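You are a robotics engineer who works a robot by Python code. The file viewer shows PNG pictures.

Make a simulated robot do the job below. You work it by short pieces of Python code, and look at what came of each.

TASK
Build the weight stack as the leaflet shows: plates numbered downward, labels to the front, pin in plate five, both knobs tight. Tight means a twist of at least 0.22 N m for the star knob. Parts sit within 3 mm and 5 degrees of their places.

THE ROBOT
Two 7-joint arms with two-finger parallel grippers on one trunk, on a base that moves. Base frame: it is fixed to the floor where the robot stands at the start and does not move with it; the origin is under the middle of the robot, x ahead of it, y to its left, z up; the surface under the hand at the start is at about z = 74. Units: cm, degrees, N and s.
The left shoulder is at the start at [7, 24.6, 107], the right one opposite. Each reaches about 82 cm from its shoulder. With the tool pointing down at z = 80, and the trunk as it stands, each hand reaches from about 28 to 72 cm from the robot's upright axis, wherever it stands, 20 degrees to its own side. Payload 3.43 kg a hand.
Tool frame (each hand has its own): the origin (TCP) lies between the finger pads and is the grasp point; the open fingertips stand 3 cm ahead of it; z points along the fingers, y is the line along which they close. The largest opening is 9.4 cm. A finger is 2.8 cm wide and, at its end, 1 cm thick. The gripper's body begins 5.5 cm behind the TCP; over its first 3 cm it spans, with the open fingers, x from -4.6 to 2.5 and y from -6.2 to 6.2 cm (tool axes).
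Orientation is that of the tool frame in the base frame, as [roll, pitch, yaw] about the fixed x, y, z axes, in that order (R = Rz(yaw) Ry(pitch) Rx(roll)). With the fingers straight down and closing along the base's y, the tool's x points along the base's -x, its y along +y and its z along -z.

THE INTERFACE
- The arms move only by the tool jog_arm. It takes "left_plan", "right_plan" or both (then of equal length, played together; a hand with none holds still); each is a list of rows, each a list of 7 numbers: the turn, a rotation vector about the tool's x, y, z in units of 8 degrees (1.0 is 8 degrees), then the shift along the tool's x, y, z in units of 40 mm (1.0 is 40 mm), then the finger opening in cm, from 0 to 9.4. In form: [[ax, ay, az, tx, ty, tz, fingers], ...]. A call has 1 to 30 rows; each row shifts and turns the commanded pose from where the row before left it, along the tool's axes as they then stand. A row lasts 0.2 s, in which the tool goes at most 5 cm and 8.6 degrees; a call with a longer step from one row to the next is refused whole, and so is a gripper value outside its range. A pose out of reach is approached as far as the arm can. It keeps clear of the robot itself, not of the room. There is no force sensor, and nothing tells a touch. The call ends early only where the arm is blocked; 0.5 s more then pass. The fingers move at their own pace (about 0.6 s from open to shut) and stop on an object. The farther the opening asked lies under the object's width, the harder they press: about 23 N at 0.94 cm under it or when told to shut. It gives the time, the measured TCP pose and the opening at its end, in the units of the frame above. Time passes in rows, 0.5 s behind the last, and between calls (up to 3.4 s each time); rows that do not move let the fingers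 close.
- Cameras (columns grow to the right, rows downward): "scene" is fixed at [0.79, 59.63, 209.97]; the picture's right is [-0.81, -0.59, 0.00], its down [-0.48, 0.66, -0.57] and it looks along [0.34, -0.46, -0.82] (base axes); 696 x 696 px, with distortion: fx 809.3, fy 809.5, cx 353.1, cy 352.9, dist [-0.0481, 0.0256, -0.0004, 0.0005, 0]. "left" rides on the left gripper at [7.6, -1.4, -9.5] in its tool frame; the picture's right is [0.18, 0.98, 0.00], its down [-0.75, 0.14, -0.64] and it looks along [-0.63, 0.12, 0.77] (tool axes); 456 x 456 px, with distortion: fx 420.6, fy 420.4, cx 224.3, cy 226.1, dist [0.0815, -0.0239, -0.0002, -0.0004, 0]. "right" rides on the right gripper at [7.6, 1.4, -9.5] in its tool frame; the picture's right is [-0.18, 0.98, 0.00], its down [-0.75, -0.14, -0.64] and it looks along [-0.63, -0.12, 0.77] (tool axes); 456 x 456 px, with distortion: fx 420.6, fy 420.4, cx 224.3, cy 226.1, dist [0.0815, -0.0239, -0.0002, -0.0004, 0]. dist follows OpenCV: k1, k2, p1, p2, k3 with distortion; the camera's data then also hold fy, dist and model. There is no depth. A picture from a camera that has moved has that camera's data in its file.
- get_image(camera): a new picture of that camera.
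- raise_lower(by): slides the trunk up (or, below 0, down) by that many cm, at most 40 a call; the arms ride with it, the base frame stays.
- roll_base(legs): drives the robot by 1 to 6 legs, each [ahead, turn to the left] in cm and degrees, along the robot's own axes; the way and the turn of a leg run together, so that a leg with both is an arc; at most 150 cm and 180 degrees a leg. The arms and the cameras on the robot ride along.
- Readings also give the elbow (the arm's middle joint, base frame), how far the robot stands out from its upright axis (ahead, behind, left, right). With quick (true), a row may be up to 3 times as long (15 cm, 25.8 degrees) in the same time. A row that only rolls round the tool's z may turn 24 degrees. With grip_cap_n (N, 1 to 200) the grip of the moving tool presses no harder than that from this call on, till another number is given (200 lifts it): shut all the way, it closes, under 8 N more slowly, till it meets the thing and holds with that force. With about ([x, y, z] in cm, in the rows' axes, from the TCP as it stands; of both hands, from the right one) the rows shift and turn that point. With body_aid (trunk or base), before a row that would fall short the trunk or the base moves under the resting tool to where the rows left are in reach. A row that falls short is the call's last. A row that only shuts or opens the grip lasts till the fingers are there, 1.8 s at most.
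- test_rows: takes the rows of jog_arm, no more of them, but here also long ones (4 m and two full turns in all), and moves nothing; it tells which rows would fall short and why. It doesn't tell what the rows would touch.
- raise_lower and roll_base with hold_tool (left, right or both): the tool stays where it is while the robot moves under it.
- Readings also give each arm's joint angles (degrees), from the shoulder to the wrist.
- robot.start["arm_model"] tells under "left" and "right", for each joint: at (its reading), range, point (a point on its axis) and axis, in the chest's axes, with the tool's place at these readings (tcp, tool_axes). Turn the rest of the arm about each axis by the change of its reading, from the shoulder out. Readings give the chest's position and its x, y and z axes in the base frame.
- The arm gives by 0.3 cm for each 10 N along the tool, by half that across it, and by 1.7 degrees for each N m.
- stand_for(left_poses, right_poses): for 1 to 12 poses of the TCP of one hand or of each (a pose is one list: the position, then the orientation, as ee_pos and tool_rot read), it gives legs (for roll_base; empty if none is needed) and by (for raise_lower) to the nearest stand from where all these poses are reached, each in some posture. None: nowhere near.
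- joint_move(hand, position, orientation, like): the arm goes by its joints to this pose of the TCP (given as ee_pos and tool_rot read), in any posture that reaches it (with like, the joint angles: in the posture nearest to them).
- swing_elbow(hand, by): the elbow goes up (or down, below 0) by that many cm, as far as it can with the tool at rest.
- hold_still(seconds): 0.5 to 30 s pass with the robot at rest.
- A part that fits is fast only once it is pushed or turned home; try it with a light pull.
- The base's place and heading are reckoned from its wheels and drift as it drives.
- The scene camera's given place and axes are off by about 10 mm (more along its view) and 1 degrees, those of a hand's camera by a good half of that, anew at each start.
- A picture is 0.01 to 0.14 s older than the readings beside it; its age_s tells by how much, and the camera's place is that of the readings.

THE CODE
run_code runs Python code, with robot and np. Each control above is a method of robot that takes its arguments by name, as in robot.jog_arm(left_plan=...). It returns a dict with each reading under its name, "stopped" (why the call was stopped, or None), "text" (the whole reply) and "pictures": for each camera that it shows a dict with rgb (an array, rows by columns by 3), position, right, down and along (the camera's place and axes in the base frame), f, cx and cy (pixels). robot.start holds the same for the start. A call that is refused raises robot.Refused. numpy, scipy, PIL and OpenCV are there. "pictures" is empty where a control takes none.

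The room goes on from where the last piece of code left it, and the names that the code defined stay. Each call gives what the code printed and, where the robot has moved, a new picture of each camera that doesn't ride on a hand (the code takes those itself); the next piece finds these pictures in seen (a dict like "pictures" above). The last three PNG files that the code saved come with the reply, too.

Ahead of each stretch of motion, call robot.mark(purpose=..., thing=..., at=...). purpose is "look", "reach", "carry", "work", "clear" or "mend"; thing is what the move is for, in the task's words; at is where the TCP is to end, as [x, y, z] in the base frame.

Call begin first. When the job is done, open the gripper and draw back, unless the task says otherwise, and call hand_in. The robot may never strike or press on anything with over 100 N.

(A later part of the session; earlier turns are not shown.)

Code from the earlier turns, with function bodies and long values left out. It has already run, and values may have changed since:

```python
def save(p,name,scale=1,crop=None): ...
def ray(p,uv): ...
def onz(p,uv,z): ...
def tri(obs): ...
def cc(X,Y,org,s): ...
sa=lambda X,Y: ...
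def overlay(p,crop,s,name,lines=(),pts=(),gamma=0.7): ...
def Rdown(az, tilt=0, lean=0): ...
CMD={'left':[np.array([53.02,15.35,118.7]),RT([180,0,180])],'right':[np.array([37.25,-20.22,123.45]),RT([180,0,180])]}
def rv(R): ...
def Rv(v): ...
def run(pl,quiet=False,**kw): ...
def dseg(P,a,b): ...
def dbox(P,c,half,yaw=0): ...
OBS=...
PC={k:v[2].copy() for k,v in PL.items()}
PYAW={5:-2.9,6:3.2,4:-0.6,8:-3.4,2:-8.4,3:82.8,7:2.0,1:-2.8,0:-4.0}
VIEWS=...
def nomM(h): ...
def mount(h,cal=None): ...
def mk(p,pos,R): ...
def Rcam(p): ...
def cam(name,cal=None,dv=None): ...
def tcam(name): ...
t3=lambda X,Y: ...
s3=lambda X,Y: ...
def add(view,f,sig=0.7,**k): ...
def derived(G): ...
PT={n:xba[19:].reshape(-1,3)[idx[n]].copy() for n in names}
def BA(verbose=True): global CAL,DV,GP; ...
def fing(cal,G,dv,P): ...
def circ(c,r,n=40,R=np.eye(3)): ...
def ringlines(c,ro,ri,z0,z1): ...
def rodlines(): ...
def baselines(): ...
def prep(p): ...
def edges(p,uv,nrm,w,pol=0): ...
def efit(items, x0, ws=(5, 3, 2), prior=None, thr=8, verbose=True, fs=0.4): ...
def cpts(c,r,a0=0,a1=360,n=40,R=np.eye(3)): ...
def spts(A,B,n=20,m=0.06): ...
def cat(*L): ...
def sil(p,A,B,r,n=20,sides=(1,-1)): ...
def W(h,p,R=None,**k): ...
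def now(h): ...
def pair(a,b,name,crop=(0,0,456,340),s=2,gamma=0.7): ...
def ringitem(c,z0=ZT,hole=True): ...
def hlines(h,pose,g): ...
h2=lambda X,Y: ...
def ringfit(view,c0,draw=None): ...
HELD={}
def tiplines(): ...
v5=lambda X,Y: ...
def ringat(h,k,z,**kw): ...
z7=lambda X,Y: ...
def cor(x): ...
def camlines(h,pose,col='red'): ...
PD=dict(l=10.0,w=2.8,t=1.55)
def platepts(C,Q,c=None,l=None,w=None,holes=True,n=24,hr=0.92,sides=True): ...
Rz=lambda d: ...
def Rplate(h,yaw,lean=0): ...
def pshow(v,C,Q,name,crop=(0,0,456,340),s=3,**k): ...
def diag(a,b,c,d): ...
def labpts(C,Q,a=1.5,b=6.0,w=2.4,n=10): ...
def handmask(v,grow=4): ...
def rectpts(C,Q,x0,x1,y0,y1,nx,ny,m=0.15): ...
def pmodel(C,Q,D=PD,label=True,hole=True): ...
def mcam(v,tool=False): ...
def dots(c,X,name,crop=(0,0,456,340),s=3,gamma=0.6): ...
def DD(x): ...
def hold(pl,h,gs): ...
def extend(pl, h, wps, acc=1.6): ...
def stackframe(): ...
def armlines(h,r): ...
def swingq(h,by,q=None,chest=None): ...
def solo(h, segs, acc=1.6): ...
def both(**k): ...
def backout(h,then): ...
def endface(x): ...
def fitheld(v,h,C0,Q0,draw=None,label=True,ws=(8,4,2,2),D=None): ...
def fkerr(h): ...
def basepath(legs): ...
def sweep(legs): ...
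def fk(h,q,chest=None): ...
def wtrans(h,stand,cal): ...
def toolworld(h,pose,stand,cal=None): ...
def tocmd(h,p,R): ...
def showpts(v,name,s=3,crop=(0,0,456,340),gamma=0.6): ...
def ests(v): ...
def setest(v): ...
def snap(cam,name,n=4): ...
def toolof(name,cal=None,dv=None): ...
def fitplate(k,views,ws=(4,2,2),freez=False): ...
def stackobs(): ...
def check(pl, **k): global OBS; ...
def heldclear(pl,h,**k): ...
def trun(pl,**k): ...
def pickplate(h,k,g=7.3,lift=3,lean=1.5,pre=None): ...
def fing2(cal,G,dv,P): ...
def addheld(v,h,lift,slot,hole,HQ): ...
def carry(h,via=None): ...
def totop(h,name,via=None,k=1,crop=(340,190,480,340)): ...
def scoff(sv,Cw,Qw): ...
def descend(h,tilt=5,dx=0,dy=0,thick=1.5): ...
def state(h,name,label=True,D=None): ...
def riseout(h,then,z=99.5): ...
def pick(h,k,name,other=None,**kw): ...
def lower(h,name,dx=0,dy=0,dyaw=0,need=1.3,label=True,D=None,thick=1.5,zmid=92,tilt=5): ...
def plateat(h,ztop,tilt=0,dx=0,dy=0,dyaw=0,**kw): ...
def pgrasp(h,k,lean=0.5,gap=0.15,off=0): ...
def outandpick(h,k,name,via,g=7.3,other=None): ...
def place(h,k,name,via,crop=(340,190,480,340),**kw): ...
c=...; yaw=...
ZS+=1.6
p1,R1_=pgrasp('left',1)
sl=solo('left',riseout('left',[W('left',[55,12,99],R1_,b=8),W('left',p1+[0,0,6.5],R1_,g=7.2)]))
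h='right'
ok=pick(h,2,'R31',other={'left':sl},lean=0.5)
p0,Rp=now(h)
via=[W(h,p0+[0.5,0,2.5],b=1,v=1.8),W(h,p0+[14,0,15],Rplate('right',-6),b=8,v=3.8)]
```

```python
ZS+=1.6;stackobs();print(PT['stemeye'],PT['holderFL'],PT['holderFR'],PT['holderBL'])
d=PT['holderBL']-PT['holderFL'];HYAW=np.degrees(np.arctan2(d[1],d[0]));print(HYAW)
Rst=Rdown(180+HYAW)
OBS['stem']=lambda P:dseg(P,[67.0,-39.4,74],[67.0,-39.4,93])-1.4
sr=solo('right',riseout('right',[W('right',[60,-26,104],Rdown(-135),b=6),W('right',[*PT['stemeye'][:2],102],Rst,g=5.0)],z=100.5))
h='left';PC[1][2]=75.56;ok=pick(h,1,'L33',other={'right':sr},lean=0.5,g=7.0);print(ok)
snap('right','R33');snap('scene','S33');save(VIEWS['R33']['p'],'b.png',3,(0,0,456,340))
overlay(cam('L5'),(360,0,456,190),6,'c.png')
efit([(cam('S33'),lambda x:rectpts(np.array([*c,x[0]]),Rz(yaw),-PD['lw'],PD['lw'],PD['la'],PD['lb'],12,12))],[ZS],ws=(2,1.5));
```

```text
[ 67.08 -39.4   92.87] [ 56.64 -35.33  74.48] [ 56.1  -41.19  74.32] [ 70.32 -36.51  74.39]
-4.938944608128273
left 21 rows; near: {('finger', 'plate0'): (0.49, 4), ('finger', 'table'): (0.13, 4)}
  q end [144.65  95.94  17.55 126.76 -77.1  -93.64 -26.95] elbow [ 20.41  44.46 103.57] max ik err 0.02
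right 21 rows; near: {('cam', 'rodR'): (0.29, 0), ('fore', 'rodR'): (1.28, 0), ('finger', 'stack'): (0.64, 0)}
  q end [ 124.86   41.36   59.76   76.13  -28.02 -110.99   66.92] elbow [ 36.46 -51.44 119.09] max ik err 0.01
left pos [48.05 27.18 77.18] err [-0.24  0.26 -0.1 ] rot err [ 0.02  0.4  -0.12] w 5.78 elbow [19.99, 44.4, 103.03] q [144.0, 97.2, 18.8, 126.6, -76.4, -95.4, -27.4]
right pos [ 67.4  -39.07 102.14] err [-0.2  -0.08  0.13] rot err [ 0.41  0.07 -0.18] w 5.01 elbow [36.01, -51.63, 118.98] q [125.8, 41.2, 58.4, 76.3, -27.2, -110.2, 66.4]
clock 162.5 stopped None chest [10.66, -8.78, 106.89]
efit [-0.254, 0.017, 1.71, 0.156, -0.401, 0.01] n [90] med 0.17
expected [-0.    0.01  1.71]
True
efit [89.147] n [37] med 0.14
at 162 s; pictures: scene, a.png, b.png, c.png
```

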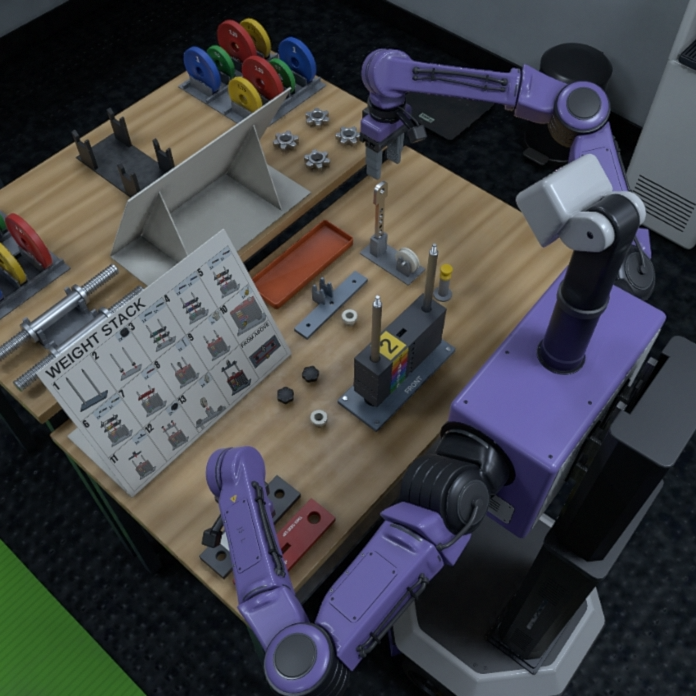

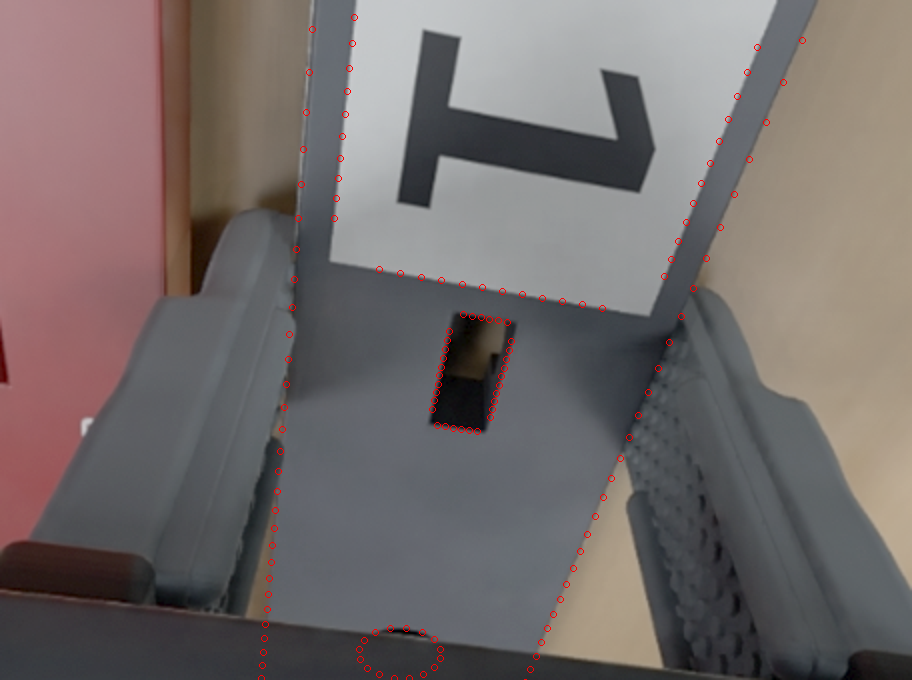

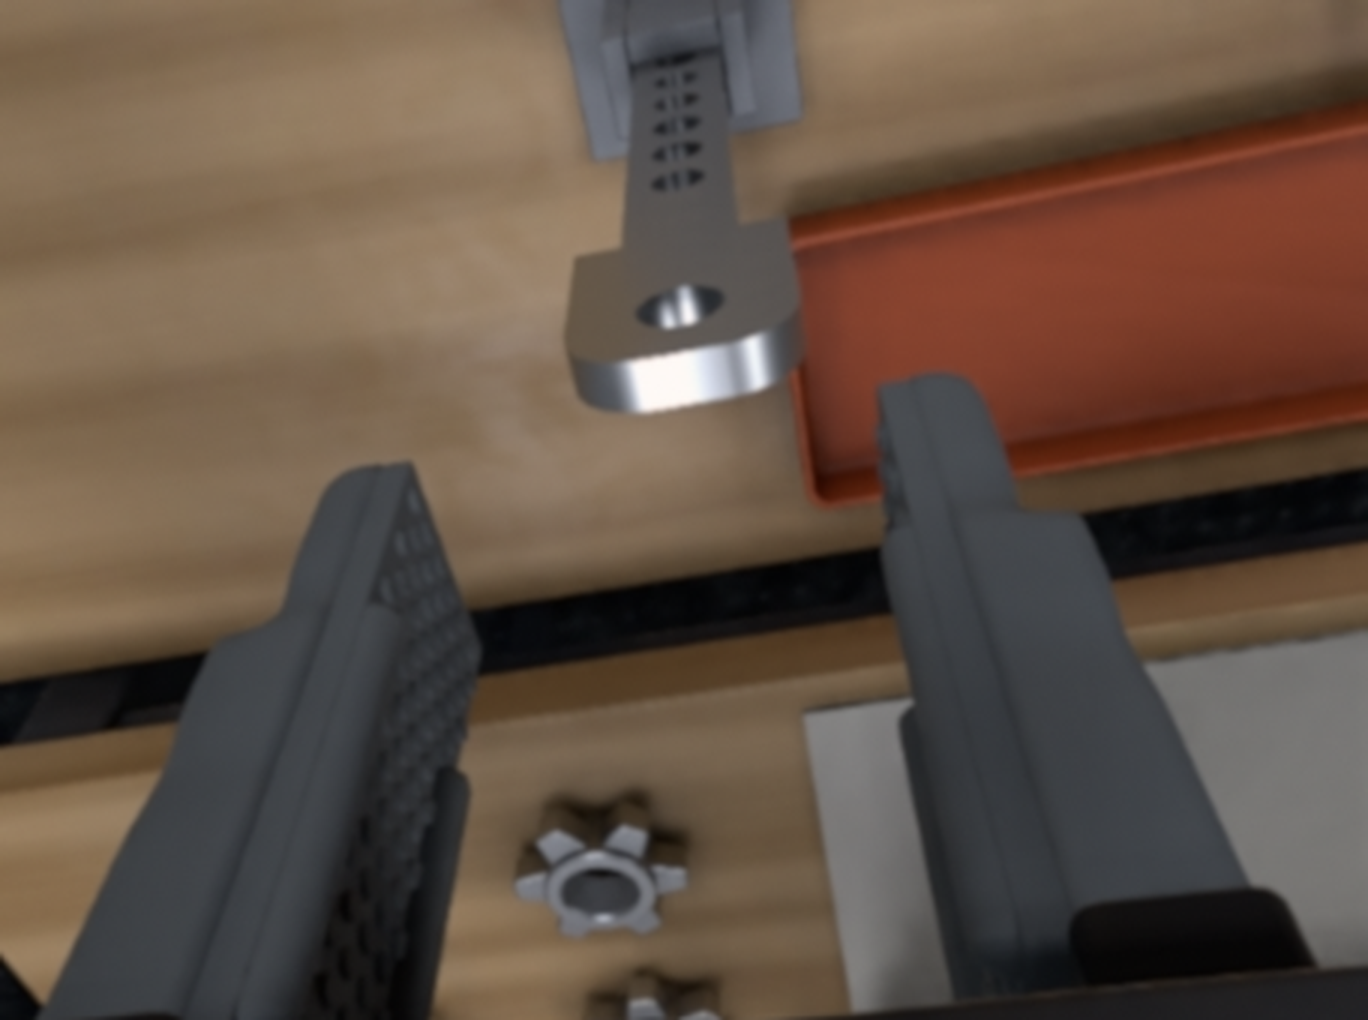

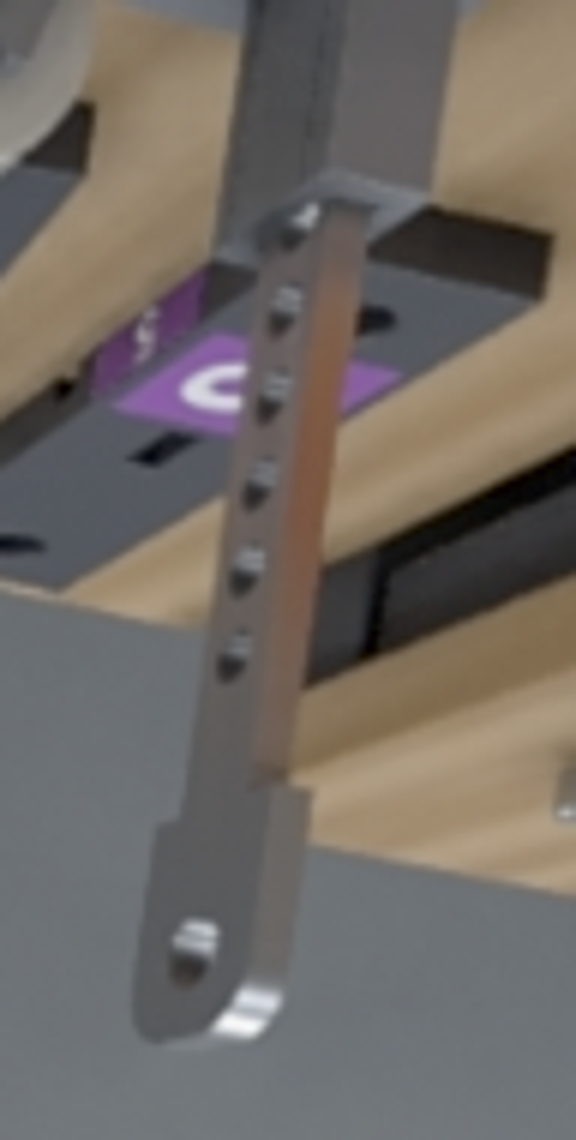

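```python
p0,Rp=now(h)
via=[W(h,p0+[0,0,2.5],b=1,v=1.8),W(h,p0+[0,-3,16],b=8,v=3.8)]
_lower=lower
def lower(h,name,**k): return _lower(h,name,**dict(dict(need=0.9,zmid=95),**k))
print(place(h,1,'L34',via,thick=1.6));save(VIEWS['L34s']['p'],'a.png',5,(330,230,500,440))
```

```text
held part near: {'table': (0.45, 0), 'plate0': (1.93, 0), 'rodL': (0.92, 20), 'rodR': (0.92, 20)}
left 21 rows; near: {('finger', 'table'): (0.68, 0), ('finger', 'plate0'): (1.79, 0)}
  q end [151.26   8.99  68.23  95.45   0.1  -98.74   7.16] elbow [ 33.37  16.98 131.82] max ik err 0.01
left pos [ 45.78 -14.05 111.12] err [0.18 0.25 0.21] rot err [-0.34  0.13 -0.22] w 5.78 elbow [35.21, 18.02, 130.44] q [147.1, 11.5, 72.6, 96.1, -3.0, -101.7, 11.7]
clock 167.1 stopped None chest [10.74, -8.82, 106.86]
efit [-0.249, 0.014, 1.716, 0.073, -0.109, -0.027] n [91] med 0.15
plate centre off [0.03 0.25] z 109.29 rot off [-0.26  0.04 -0.09]
tracking error [0.02 0.26 0.1 ]
forearm room 4.7
left 16 rows; near: {('cam', 'rodL'): (0.44, 12)}
  q end [136.44   5.69  62.98 113.5  -36.04 -68.26  13.59] elbow [ 39.49  15.19 127.01] max ik err 0.02
left pos [ 45.57 -14.2   92.51] err [0.2  0.24 0.02] rot err [-0.34  0.42 -0.23] w 5.78 elbow [39.4, 15.91, 127.47] q [136.6, 6.5, 62.7, 114.0, -35.9, -67.9, 12.8]
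clock 170.8 stopped None chest [10.81, -8.91, 106.9]
[0.12 0.22 0.12]
efit [-0.24, 0.017, 1.717, 0.039, 0.661, -0.032] n [91] med 0.18
slip [0.01 0.   0.  ] [ 0.04  0.66 -0.03] | mid off [0.1  0.06] top z 90.8
True
at 171 s; pictures: scene, b.png, a.png
```

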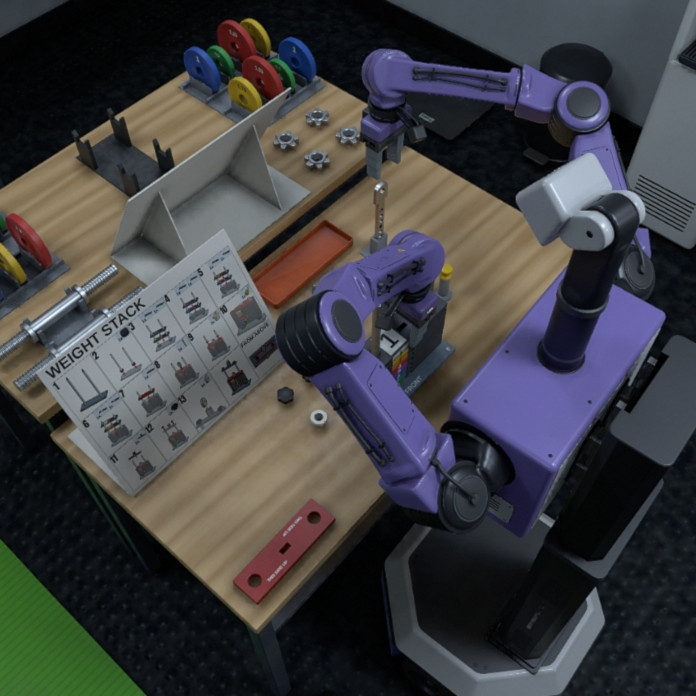

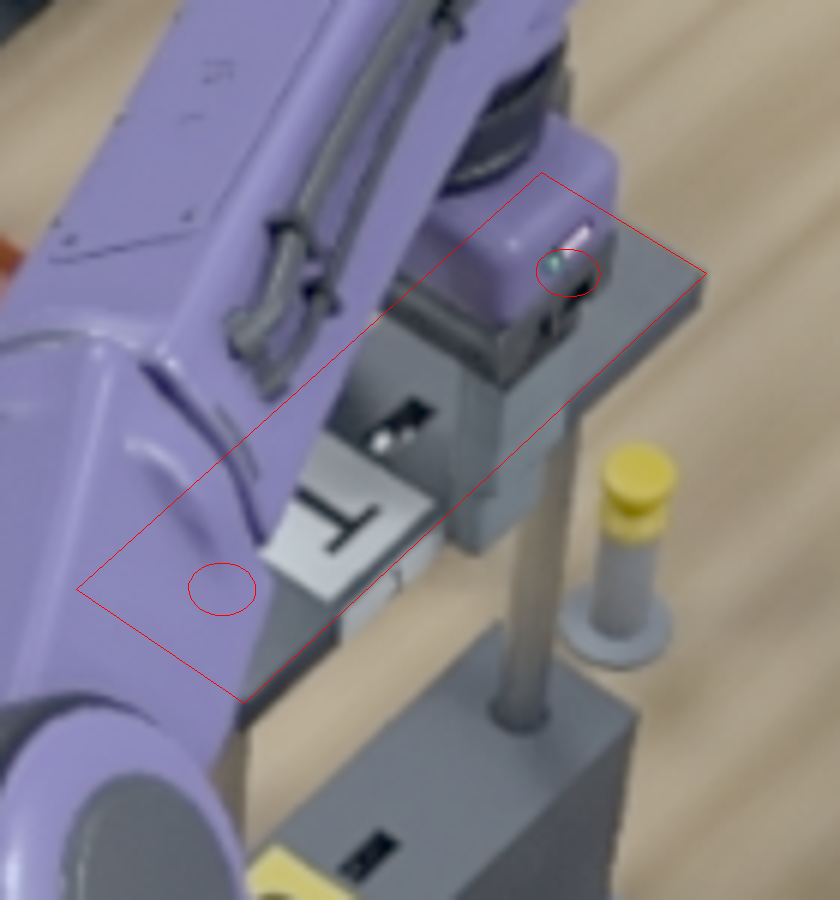

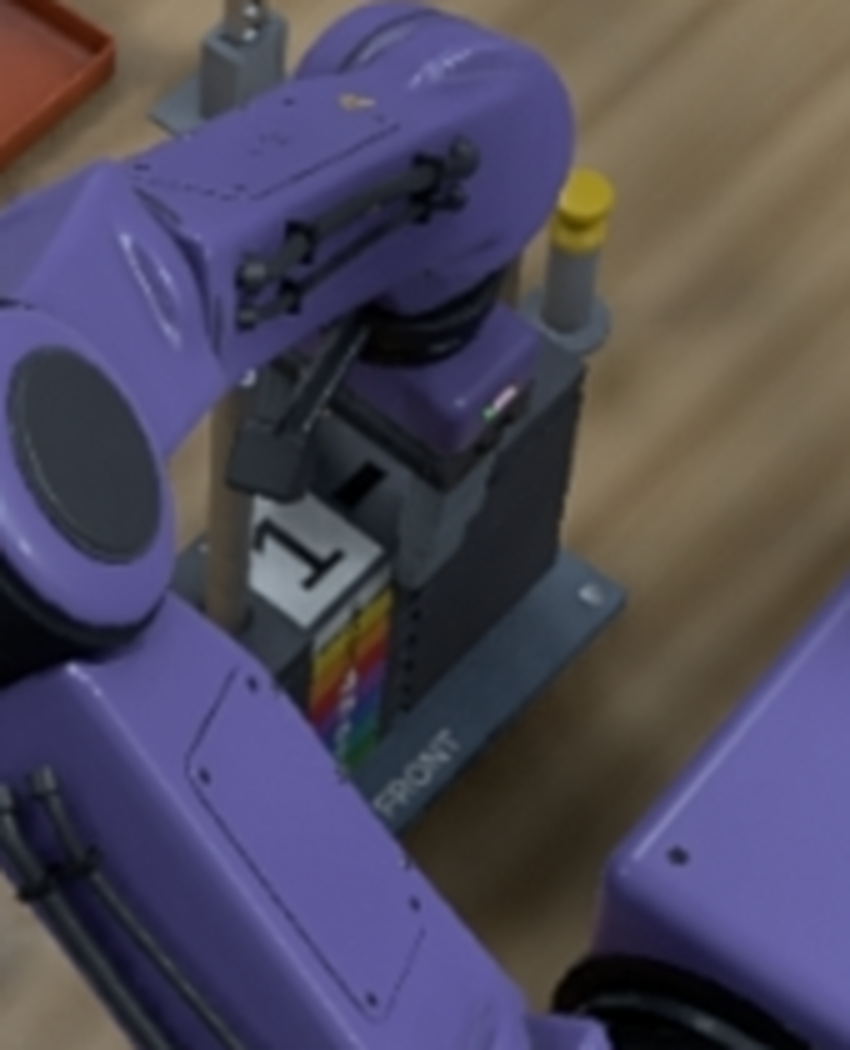

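```python
ZS+=1.6;stackobs()
def reanchor(h,views,k=1.0):
    dp=np.mean([VIEWS[v]['est'][0]-VIEWS[v]['cmd'][0] for v in views],0);dr=np.mean([rv(VIEWS[v]['est'][1]@VIEWS[v]['cmd'][1].T) for v in views],0)
    print('reanchor',h,dp,np.degrees(dr));CMD[h]=[CMD[h][0]+k*dp,Rv(k*dr)@CMD[h][1]]
reanchor('left',['L28','L29','L30t','L31','L33','L34t'])
reanchor('right',['R26','R27t','R28','R31','R32t','R33'])
fitplate(0,['L17','S33']);PC[0][2]=75.56
p,R=pgrasp(h,0);OBS.pop('plate0',None)
segs=riseout(h,[W(h,[55,14,99],R,b=8),W(h,p+[1.5,6,8],R,g=7.5,b=4),W(h,p+[0,1.5,3],R,b=1.5,v=3),W(h,p,R,v=1.3)],z=100.5)
pl={h:solo(h,segs)};check(pl,thr=1.4)
robot.mark(purpose='reach',thing='red top plate',at=p.tolist())
r=trun(pl)
if r is not None and not r['stopped']:
    r=run({h:solo(h,[(6.7,6.1,5.6,4.4)])});snap(h,'L35');snap('scene','S35')
    PD0=dict(PD,hr=1.2,sl=1.25,sw=0.64);C0=R.T@(PC[0]-p);HELD[h]=fitheld('L35',h,C0,R.T@Rz(PYAW[0]),'a.png',label=False,D=PD0);print('expected',C0)
    efit([(cam('S35'),lambda x:rectpts(np.array([*c,x[0]]),Rz(yaw),-PD['lw'],PD['lw'],PD['la'],PD['lb'],12,12))],[ZS],ws=(2,1.5))
```

```text
reanchor left [-0.06  0.18 -0.03] [-0.29  0.25 -0.02]
reanchor right [-0.06  0.04 -0.07] [ 0.26  0.01 -0.14]
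0 efit [40.356, 26.594, -3.88] n [107, 142] med 0.23
left 25 rows; near: {('cam', 'rodL'): (0.45, 1), ('finger', 'stack'): (0.78, 2), ('finger', 'table'): (0.13, 24)}
  q end [ 147.64  145.77   25.46  141.19  -77.44 -144.64  -20.84] elbow [ 8.92 33.14 85.86] max ik err 0.01
left pos [40.51 26.9  77.46] err [0.14 0.09 0.18] rot err [-0.11 -0.09 -0.13] w 7.54 elbow [9.26, 38.54, 91.86] q [138.8, 131.3, 29.2, 141.1, -79.6, -125.7, -24.8]
clock 176.6 stopped None chest [10.69, -8.95, 106.76]
left pos [40.47 26.9  77.44] err [0.1  0.09 0.16] rot err [-0.09  0.11 -0.23] w 5.8 elbow [9.2, 38.74, 91.85] q [138.7, 131.1, 29.1, 141.0, -79.4, -125.7, -24.5]
clock 178.2 stopped None chest [10.69, -8.95, 106.76]
efit [-0.292, -0.1, 2.113, -0.155, -11.827, -0.08] n [45] med 0.12
expected [0.   0.01 1.71]
efit [90.628] n [37] med 0.07
at 178 s; pictures: scene, a.png
```

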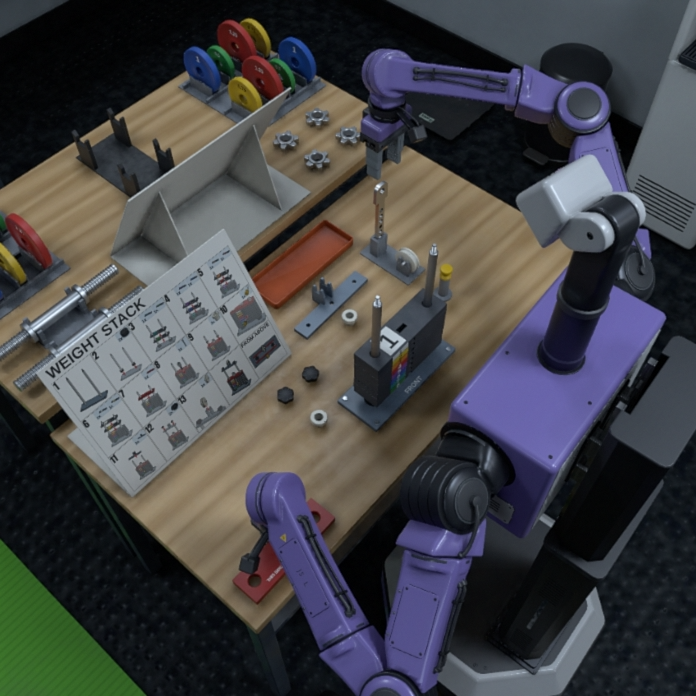

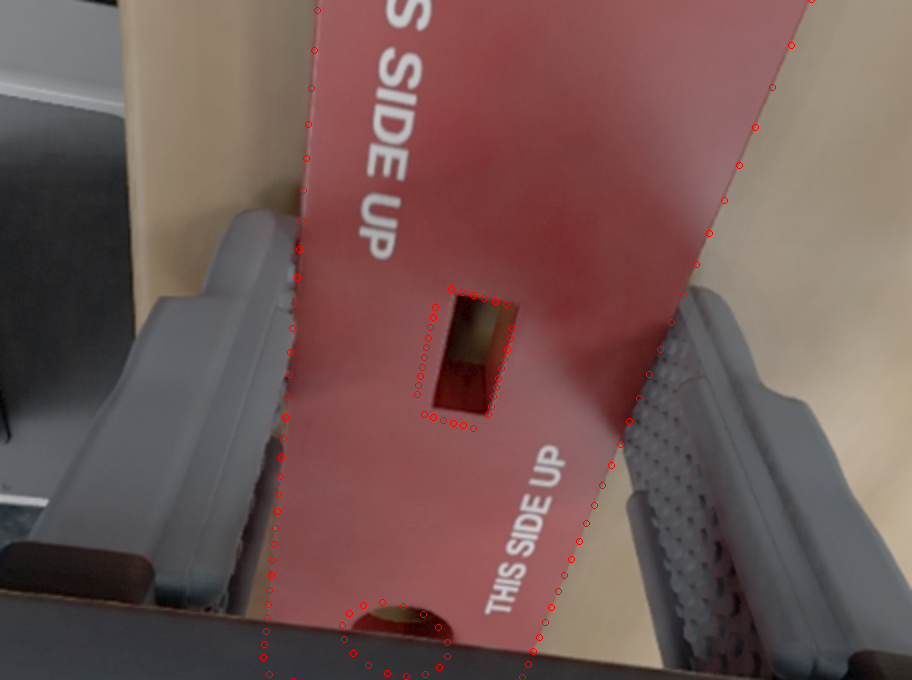

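```python
PD0=dict(PD,hr=1.2);HELD[h]=fitheld('L35',h,C0+[0,0,0.1],R.T@Rz(PYAW[0]),'a.png',label=False,D=PD0,ws=(5,3,2));print(np.degrees(rv(HELD[h][1].T@R.T@Rz(PYAW[0]))))
if np.abs(np.degrees(rv(HELD[h][1].T@R.T@Rz(PYAW[0])))).max()<2:
    p0,Rp=now(h)
    via=[W(h,p0+[0.3,0.5,2.5],b=1,v=1.8),W(h,p0+[10,0,15],b=8,v=3.8)]
    o=totop(h,'L36',via,0);print(HELD[h][0])
```

```text
efit [-0.073, 0.026, 1.963, -0.312, -0.133, -0.147] n [66] med 0.2
[0.31 0.13 0.15]
held part near: {'table': (0.18, 0), 'rodL': (0.92, 21), 'rodR': (0.92, 21)}
left 22 rows; near: {('finger', 'table'): (0.67, 0)}
  q end [152.92   8.15  67.12  94.88   1.67 -98.99   6.37] elbow [ 32.72  16.42 132.11] max ik err 0.0
left pos [ 45.64 -14.66 110.99] err [ 0.07 -0.16 -0.17] rot err [-0.11  0.07 -0.07] w 5.8 elbow [35.39, 17.18, 130.8] q [146.7, 10.0, 73.3, 94.5, -3.0, -102.8, 12.9]
clock 183.0 stopped None chest [10.82, -8.92, 106.78]
efit [-0.06, 0.017, 1.977, 0.029, -0.41, 0.011] n [65] med 0.17
plate centre off [ 0.06 -0.2 ] z 109.13 rot off [-0.14 -0.37 -0.01]
[-0.06  0.02  1.98]
at 183 s; pictures: scene, a.png, b.png
```

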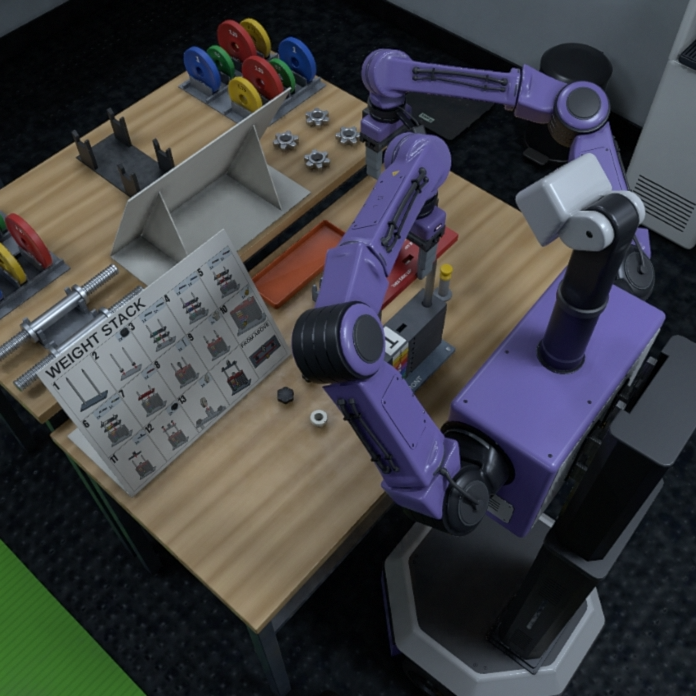

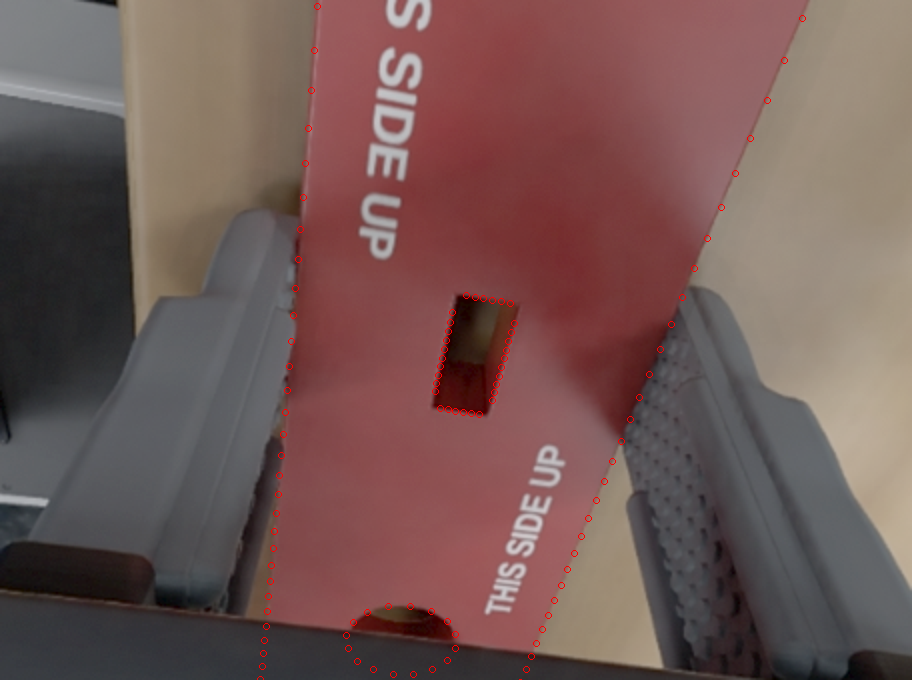

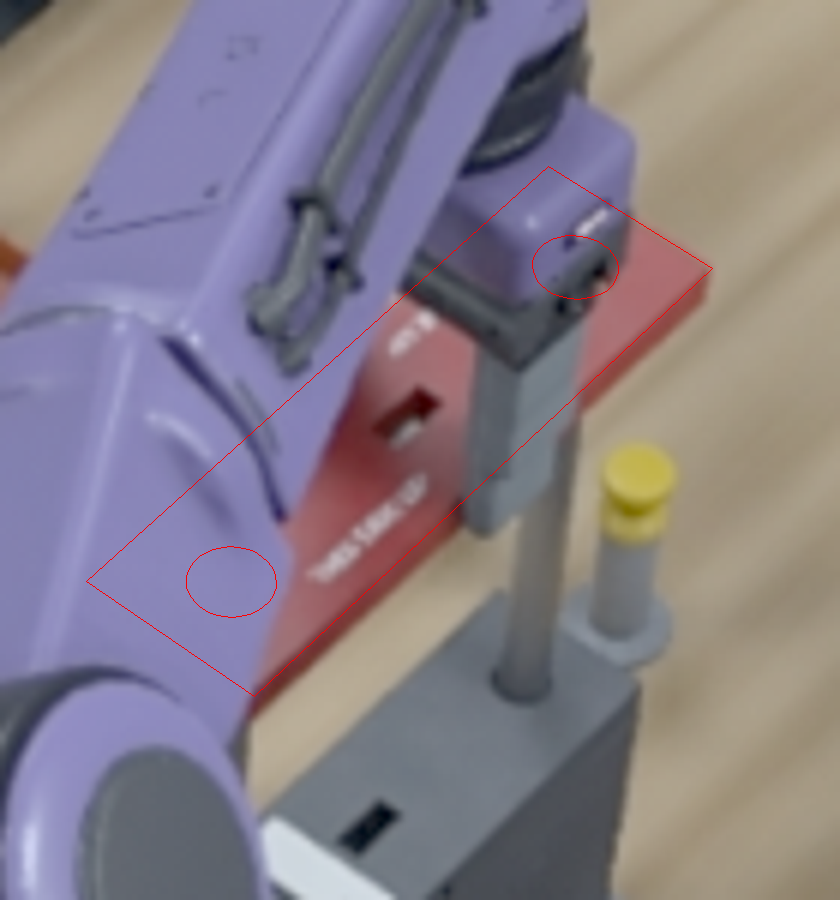

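```python
k=dict(dx=-0.1,dy=0.08);z=ZS+1.6+0.26
pl={h:solo(h,[descend(h,thick=1.6,**k)[:3]+[plateat(h,z+2.5,5,v=1.8,b=0.5,**k),plateat(h,z+0.6,5,v=1.0,**k)]])};check(pl,thr=1.5,skip=('stack',))
r=run(pl);state(h,'L37',False,PD0)
C,Q=fitheld('L37',h,*HELD[h],label=False,D=PD0);t,R=toolof('L37');c,yaw=stackframe();e=Rz(-yaw)@(t+R@(C-0.75*Q[:,2])-[*c,0]);print('in stack axes',e,np.degrees(rv(R@Q@Rz(-yaw))))
```

```text
left 14 rows; near: {('cam', 'rodL'): (0.58, 13)}
  q end [137.82   7.48  65.5  112.86 -32.39 -73.21  14.26] elbow [ 39.    15.96 127.5 ] max ik err 0.02
left pos [ 45.46 -14.26  95.17] err [0.2  0.15 0.24] rot err [ 0.12 -0.05  0.02] w 5.8 elbow [38.84, 15.91, 127.59] q [137.4, 7.7, 65.8, 112.5, -32.5, -74.2, 14.6]
clock 186.4 stopped None chest [10.72, -8.9, 106.84]
efit [-0.047, 0.025, 1.952, 0.033, 0.654, -0.001] n [64] med 0.15
slip [ 0.01  0.01 -0.02] [ 0.03  0.65 -0.  ] | mid off [0.06 0.17] top z 93.21
efit [-0.047, 0.025, 1.952, 0.033, 0.654, -0.001] n [64] med 0.15
in stack axes [ 0.05  0.17 92.46] [-0.1  -4.43  0.08]
at 186 s; pictures: scene
```

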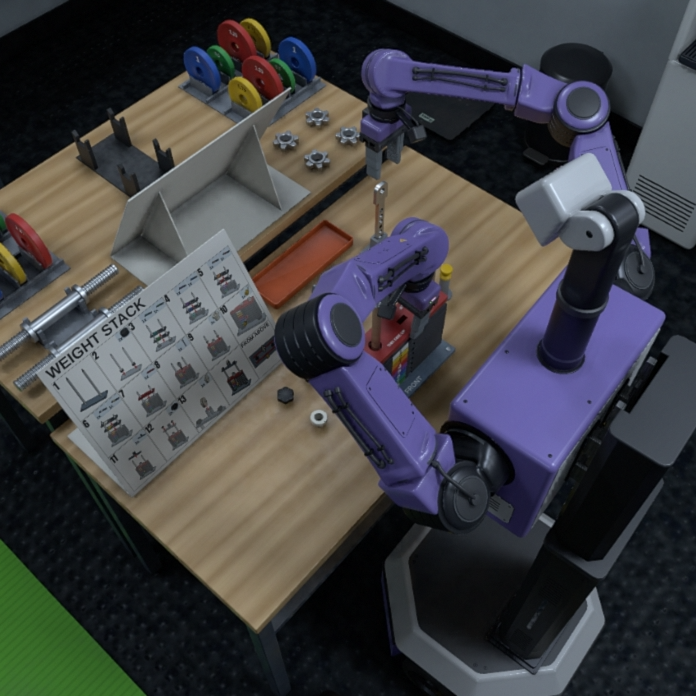

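```python
p,R=now(h)
r=run({h:solo(h,[[W(h,p+Rz(yaw)@[-0.07,-0.16,-0.3],R,v=0.5,b=0.1),W(h,p+Rz(yaw)@[-0.07,-0.16,-0.88],R,v=0.5)]])});state(h,'L38',False,PD0)
```

```text
left pos [ 45.32 -14.51  94.19] err [0.14 0.05 0.14] rot err [-0.07  0.06 -0.18] w 5.8 elbow [39.21, 15.67, 127.13] q [136.8, 7.0, 65.2, 112.8, -33.8, -72.5, 14.7]
clock 187.4 stopped None chest [10.71, -8.89, 106.84]
efit [-0.046, 0.027, 1.952, -0.016, 1.055, -0.002] n [65] med 0.14
slip [ 0.01  0.01 -0.02] [-0.02  1.05 -0.  ] | mid off [-0.08 -0.01] top z 92.26
at 187 s; pictures: scene
```

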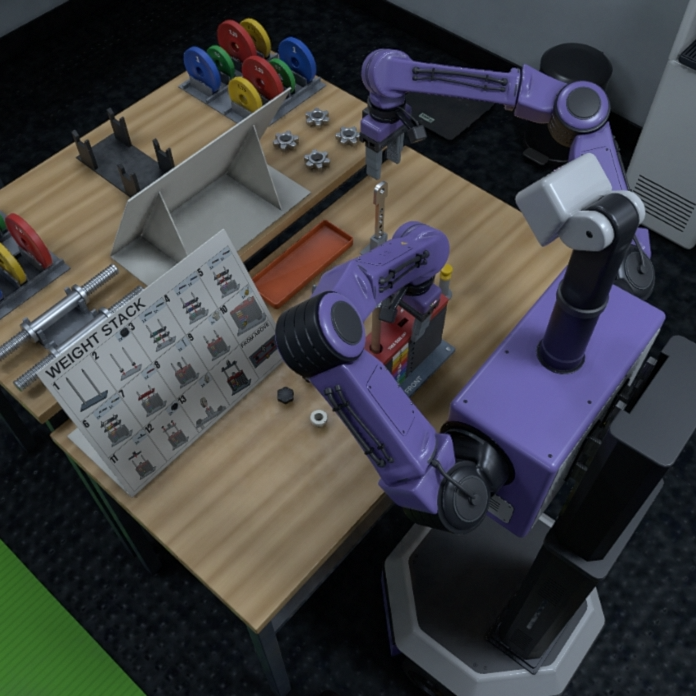

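```python
l5=lambda X,Y:cc(X,Y,(360,0),6);cR33=cam('R33');cL5=cam('L5');cS=cam('S0');cR0=cam('R0')
eye,e=tri([(cR33,t3(680,306)),(cL5,l5(193,951)),(cS,sa(552,243))]);print('eye',eye,e)
a,e=tri([(cR33,t3(575,257)),(cL5,l5(157,826))]);print('shoulder R',a,e)
b,e=tri([(cR33,t3(788,217)),(cL5,l5(272,787))]);print('shoulder L',b,e)
def onplane(c,uv,P,n):
    o,d=ray(c,uv);return o+d*((P-o)@n)/(d@n)
nH=Rz(HYAW)@[1,0,0]
for nm,uv in dict(sR=(575,257),iR=(623,248),iL=(738,225),sL=(788,217),eye=(680,306),top=(685,350),h1=(679,180),h2=(677,151),h3=(676,125),h4=(675,101),h5=(675,79),sock_R=(632,68),sock_L=(720,53)).items(): print(nm,Rz(-HYAW)@(onplane(cR33,t3(*uv),eye,nH)-[eye[0],eye[1],0]))
print('top back',Rz(-HYAW)@(onz(cR33,t3(690,404),94.45)-[eye[0],eye[1],0]))
for nm,uv in dict(top=(190,1043),h1=(233,660),h2=(246,573),h3=(260,486),h4=(273,397),h5=(286,309),h6=(299,222)).items(): print(nm,Rz(-HYAW)@(onplane(cL5,l5(*uv),eye,nH)-[eye[0],eye[1],0]))
```

```text
eye [ 66.94 -39.24  93.05] [0.06, 0.05, 0.1]
shoulder R [ 66.75 -41.    90.26] [0.01, 0.01]
shoulder L [ 66.99 -37.36  90.4 ] [0.02, 0.02]
sR [-0.   -1.79 90.15]
iR [-0.   -0.95 90.14]
iL [-0.    1.04 90.09]
sL [-0.    1.89 90.16]
eye [ 0.    0.02 92.93]
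top [-0.    0.09 94.48]
h1 [-0.    0.04 87.32]
h2 [ 0.    0.01 85.65]
h3 [-0.   -0.   84.01]
h4 [-0.   -0.02 82.35]
h5 [-0.   -0.01 80.7 ]
sock_R [ 0.   -1.03 79.07]
sock_L [ 0.    1.06 79.35]
top back [ 0.86  0.01 94.45]
top [ 0.    0.27 94.77]
h1 [ 0.   -0.09 87.52]
h2 [ 0.   -0.08 85.89]
h3 [-0.   -0.04 84.27]
h4 [-0.   -0.05 82.61]
h5 [-0.   -0.05 80.97]
h6 [-0.   -0.05 79.35]
at 187 s; pictures: none, as the robot has not moved
```

```python
ZS=92.1;stackobs()
STEM=np.array([eye[0],eye[1],90.22])+0.4*nH;gst=np.array([*STEM[:2],94.25])
p,R=now('left')
sl=solo('left',[(5.6,6.2,7.4),[W('left',p+[-0.2,0,3],R,v=2.5,b=0.5),W('left',[p[0]-0.2,p[1],100.5],R,v=4,b=2),W('left',[p[0]+10,p[1]+2,104],R,b=4),W('left',[57,9,99],Rdown(85,-47),g=5.0)]])
sr=solo('right',[[W('right',gst+[0,0,3.5],Rst,g=5.0,b=1,v=3),W('right',gst,Rst,v=1.5)],(4.4,3.9,3.4,2.5)])
OBS.pop('stem');pl=both(left=sl,right=sr);check(pl,thr=1.5)
robot.mark(purpose='reach',thing='selector stem (left hand clears the top plate)',at=gst.tolist())
r=trun(pl)
snap('right','R39');snap('left','L39');snap('scene','S39');pair(VIEWS['L39']['p'],VIEWS['R39']['p'],'a.png');overlay(cam('S39'),(340,280,460,420),8,'b.png',gamma=0.6)
```

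```text
left 16 rows; near: {('cam', 'rodL'): (0.67, 2), ('finger', 'stack'): (-0.28, 0)}
  q end [116.42  71.52  68.42 109.83 -17.51 -78.38 -42.65] elbow [ 30.3   41.75 111.12] max ik err 0.01
right 16 rows; near: {}
  q end [118.69  42.96  57.79  80.41 -37.1  -99.27  63.31] elbow [ 37.22 -52.25 116.46] max ik err 0.02
left pos [57.48  9.36 99.22] err [0.31 0.03 0.22] rot err [ 0.29 -0.09  0.16] w 4.99 elbow [30.39, 41.57, 111.77] q [118.5, 70.7, 66.2, 109.1, -16.9, -78.2, -43.1]
right pos [ 67.95 -38.96  94.28] err [ 0.1  -0.1   0.02] rot err [ 0.5  -0.04 -0.17] w 3.59 elbow [37.18, -52.12, 116.23] q [118.0, 43.2, 58.7, 79.8, -37.2, -99.7, 63.1]
clock 191.8 stopped None chest [10.69, -8.85, 106.91]
at 192 s; pictures: scene, a.png, b.png
```

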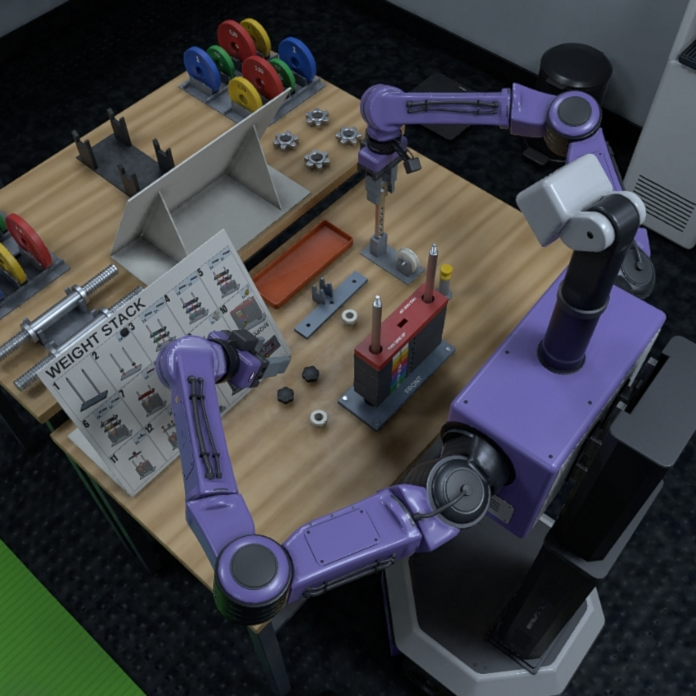

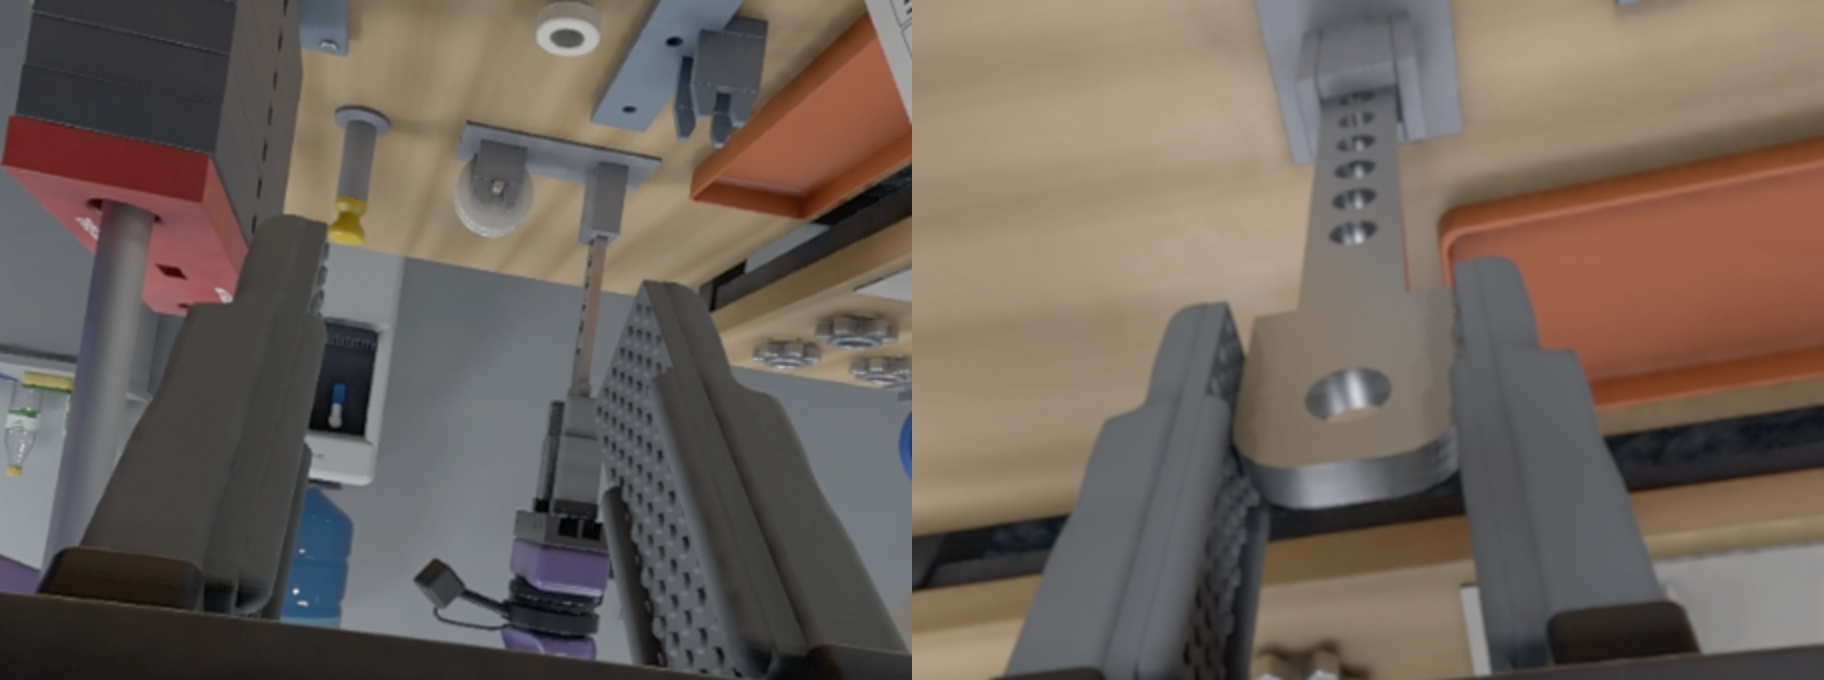

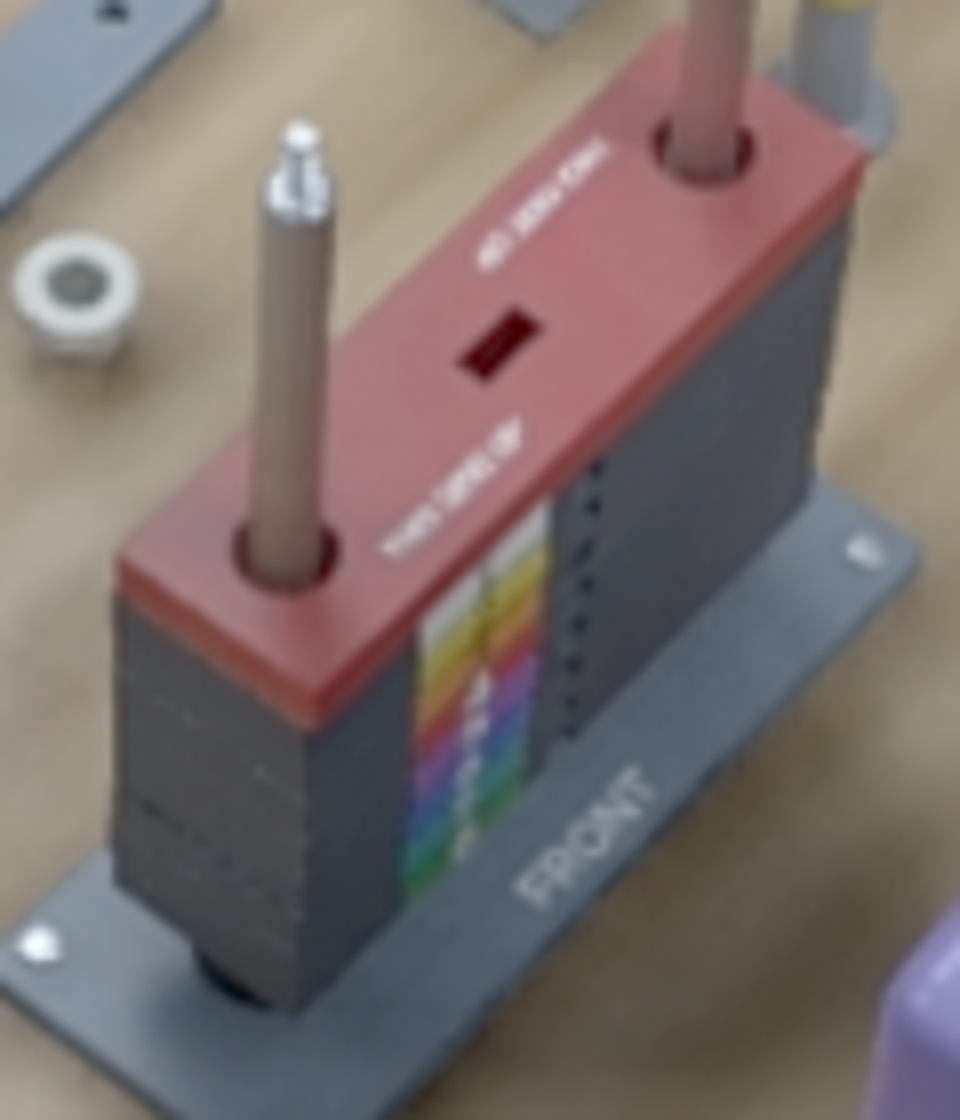

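```python
cl=mcam('L39');cs=cam('S39');c,yaw=stackframe();Qs=Rz(yaw)
def SP(x,y,z): return np.array([*c,0])+Qs@np.array([x,y,z],float)
ln=[([SP(-2.9,10,z),SP(2.9,10,z),SP(2.9,-10,z)],'cyan') for z in np.arange(84.1,92.2,1.6)]+[([SP(s*2.9,10,80),SP(s*2.9,10,92.1)],'cyan') for s in(1,-1)]+[([SP(a*.5,b*1.1,92.1) for a,b in((1,1),(1,-1),(-1,-1),(-1,1),(1,1))],'lime'),(circ(SP(0,7.48,92.1),1.2),'lime')]
overlay(cl,(0,0,160,170),7,'a.png',ln,gamma=0.6);overlay(cl,(0,0,160,170),7,'b.png',gamma=0.6)
x=efit([(cs,lambda x:pmodel(SP(x[0],x[1],92.25),Rz(yaw+x[2]),PD0,label=False))],[0,0,0],ws=(2,1.5))
x=efit([(cam('S35'),lambda x:pmodel(SP(x[0],x[1],90.65),Rz(yaw+x[2]),PD,label=False))],[0,0,0],ws=(2,1.5))
```

```text
efit [-0.135, 0.085, -0.024] n [153] med 0.17
efit [-0.029, 0.162, -0.145] n [145] med 0.22
at 192 s; pictures: a.png, b.png
```

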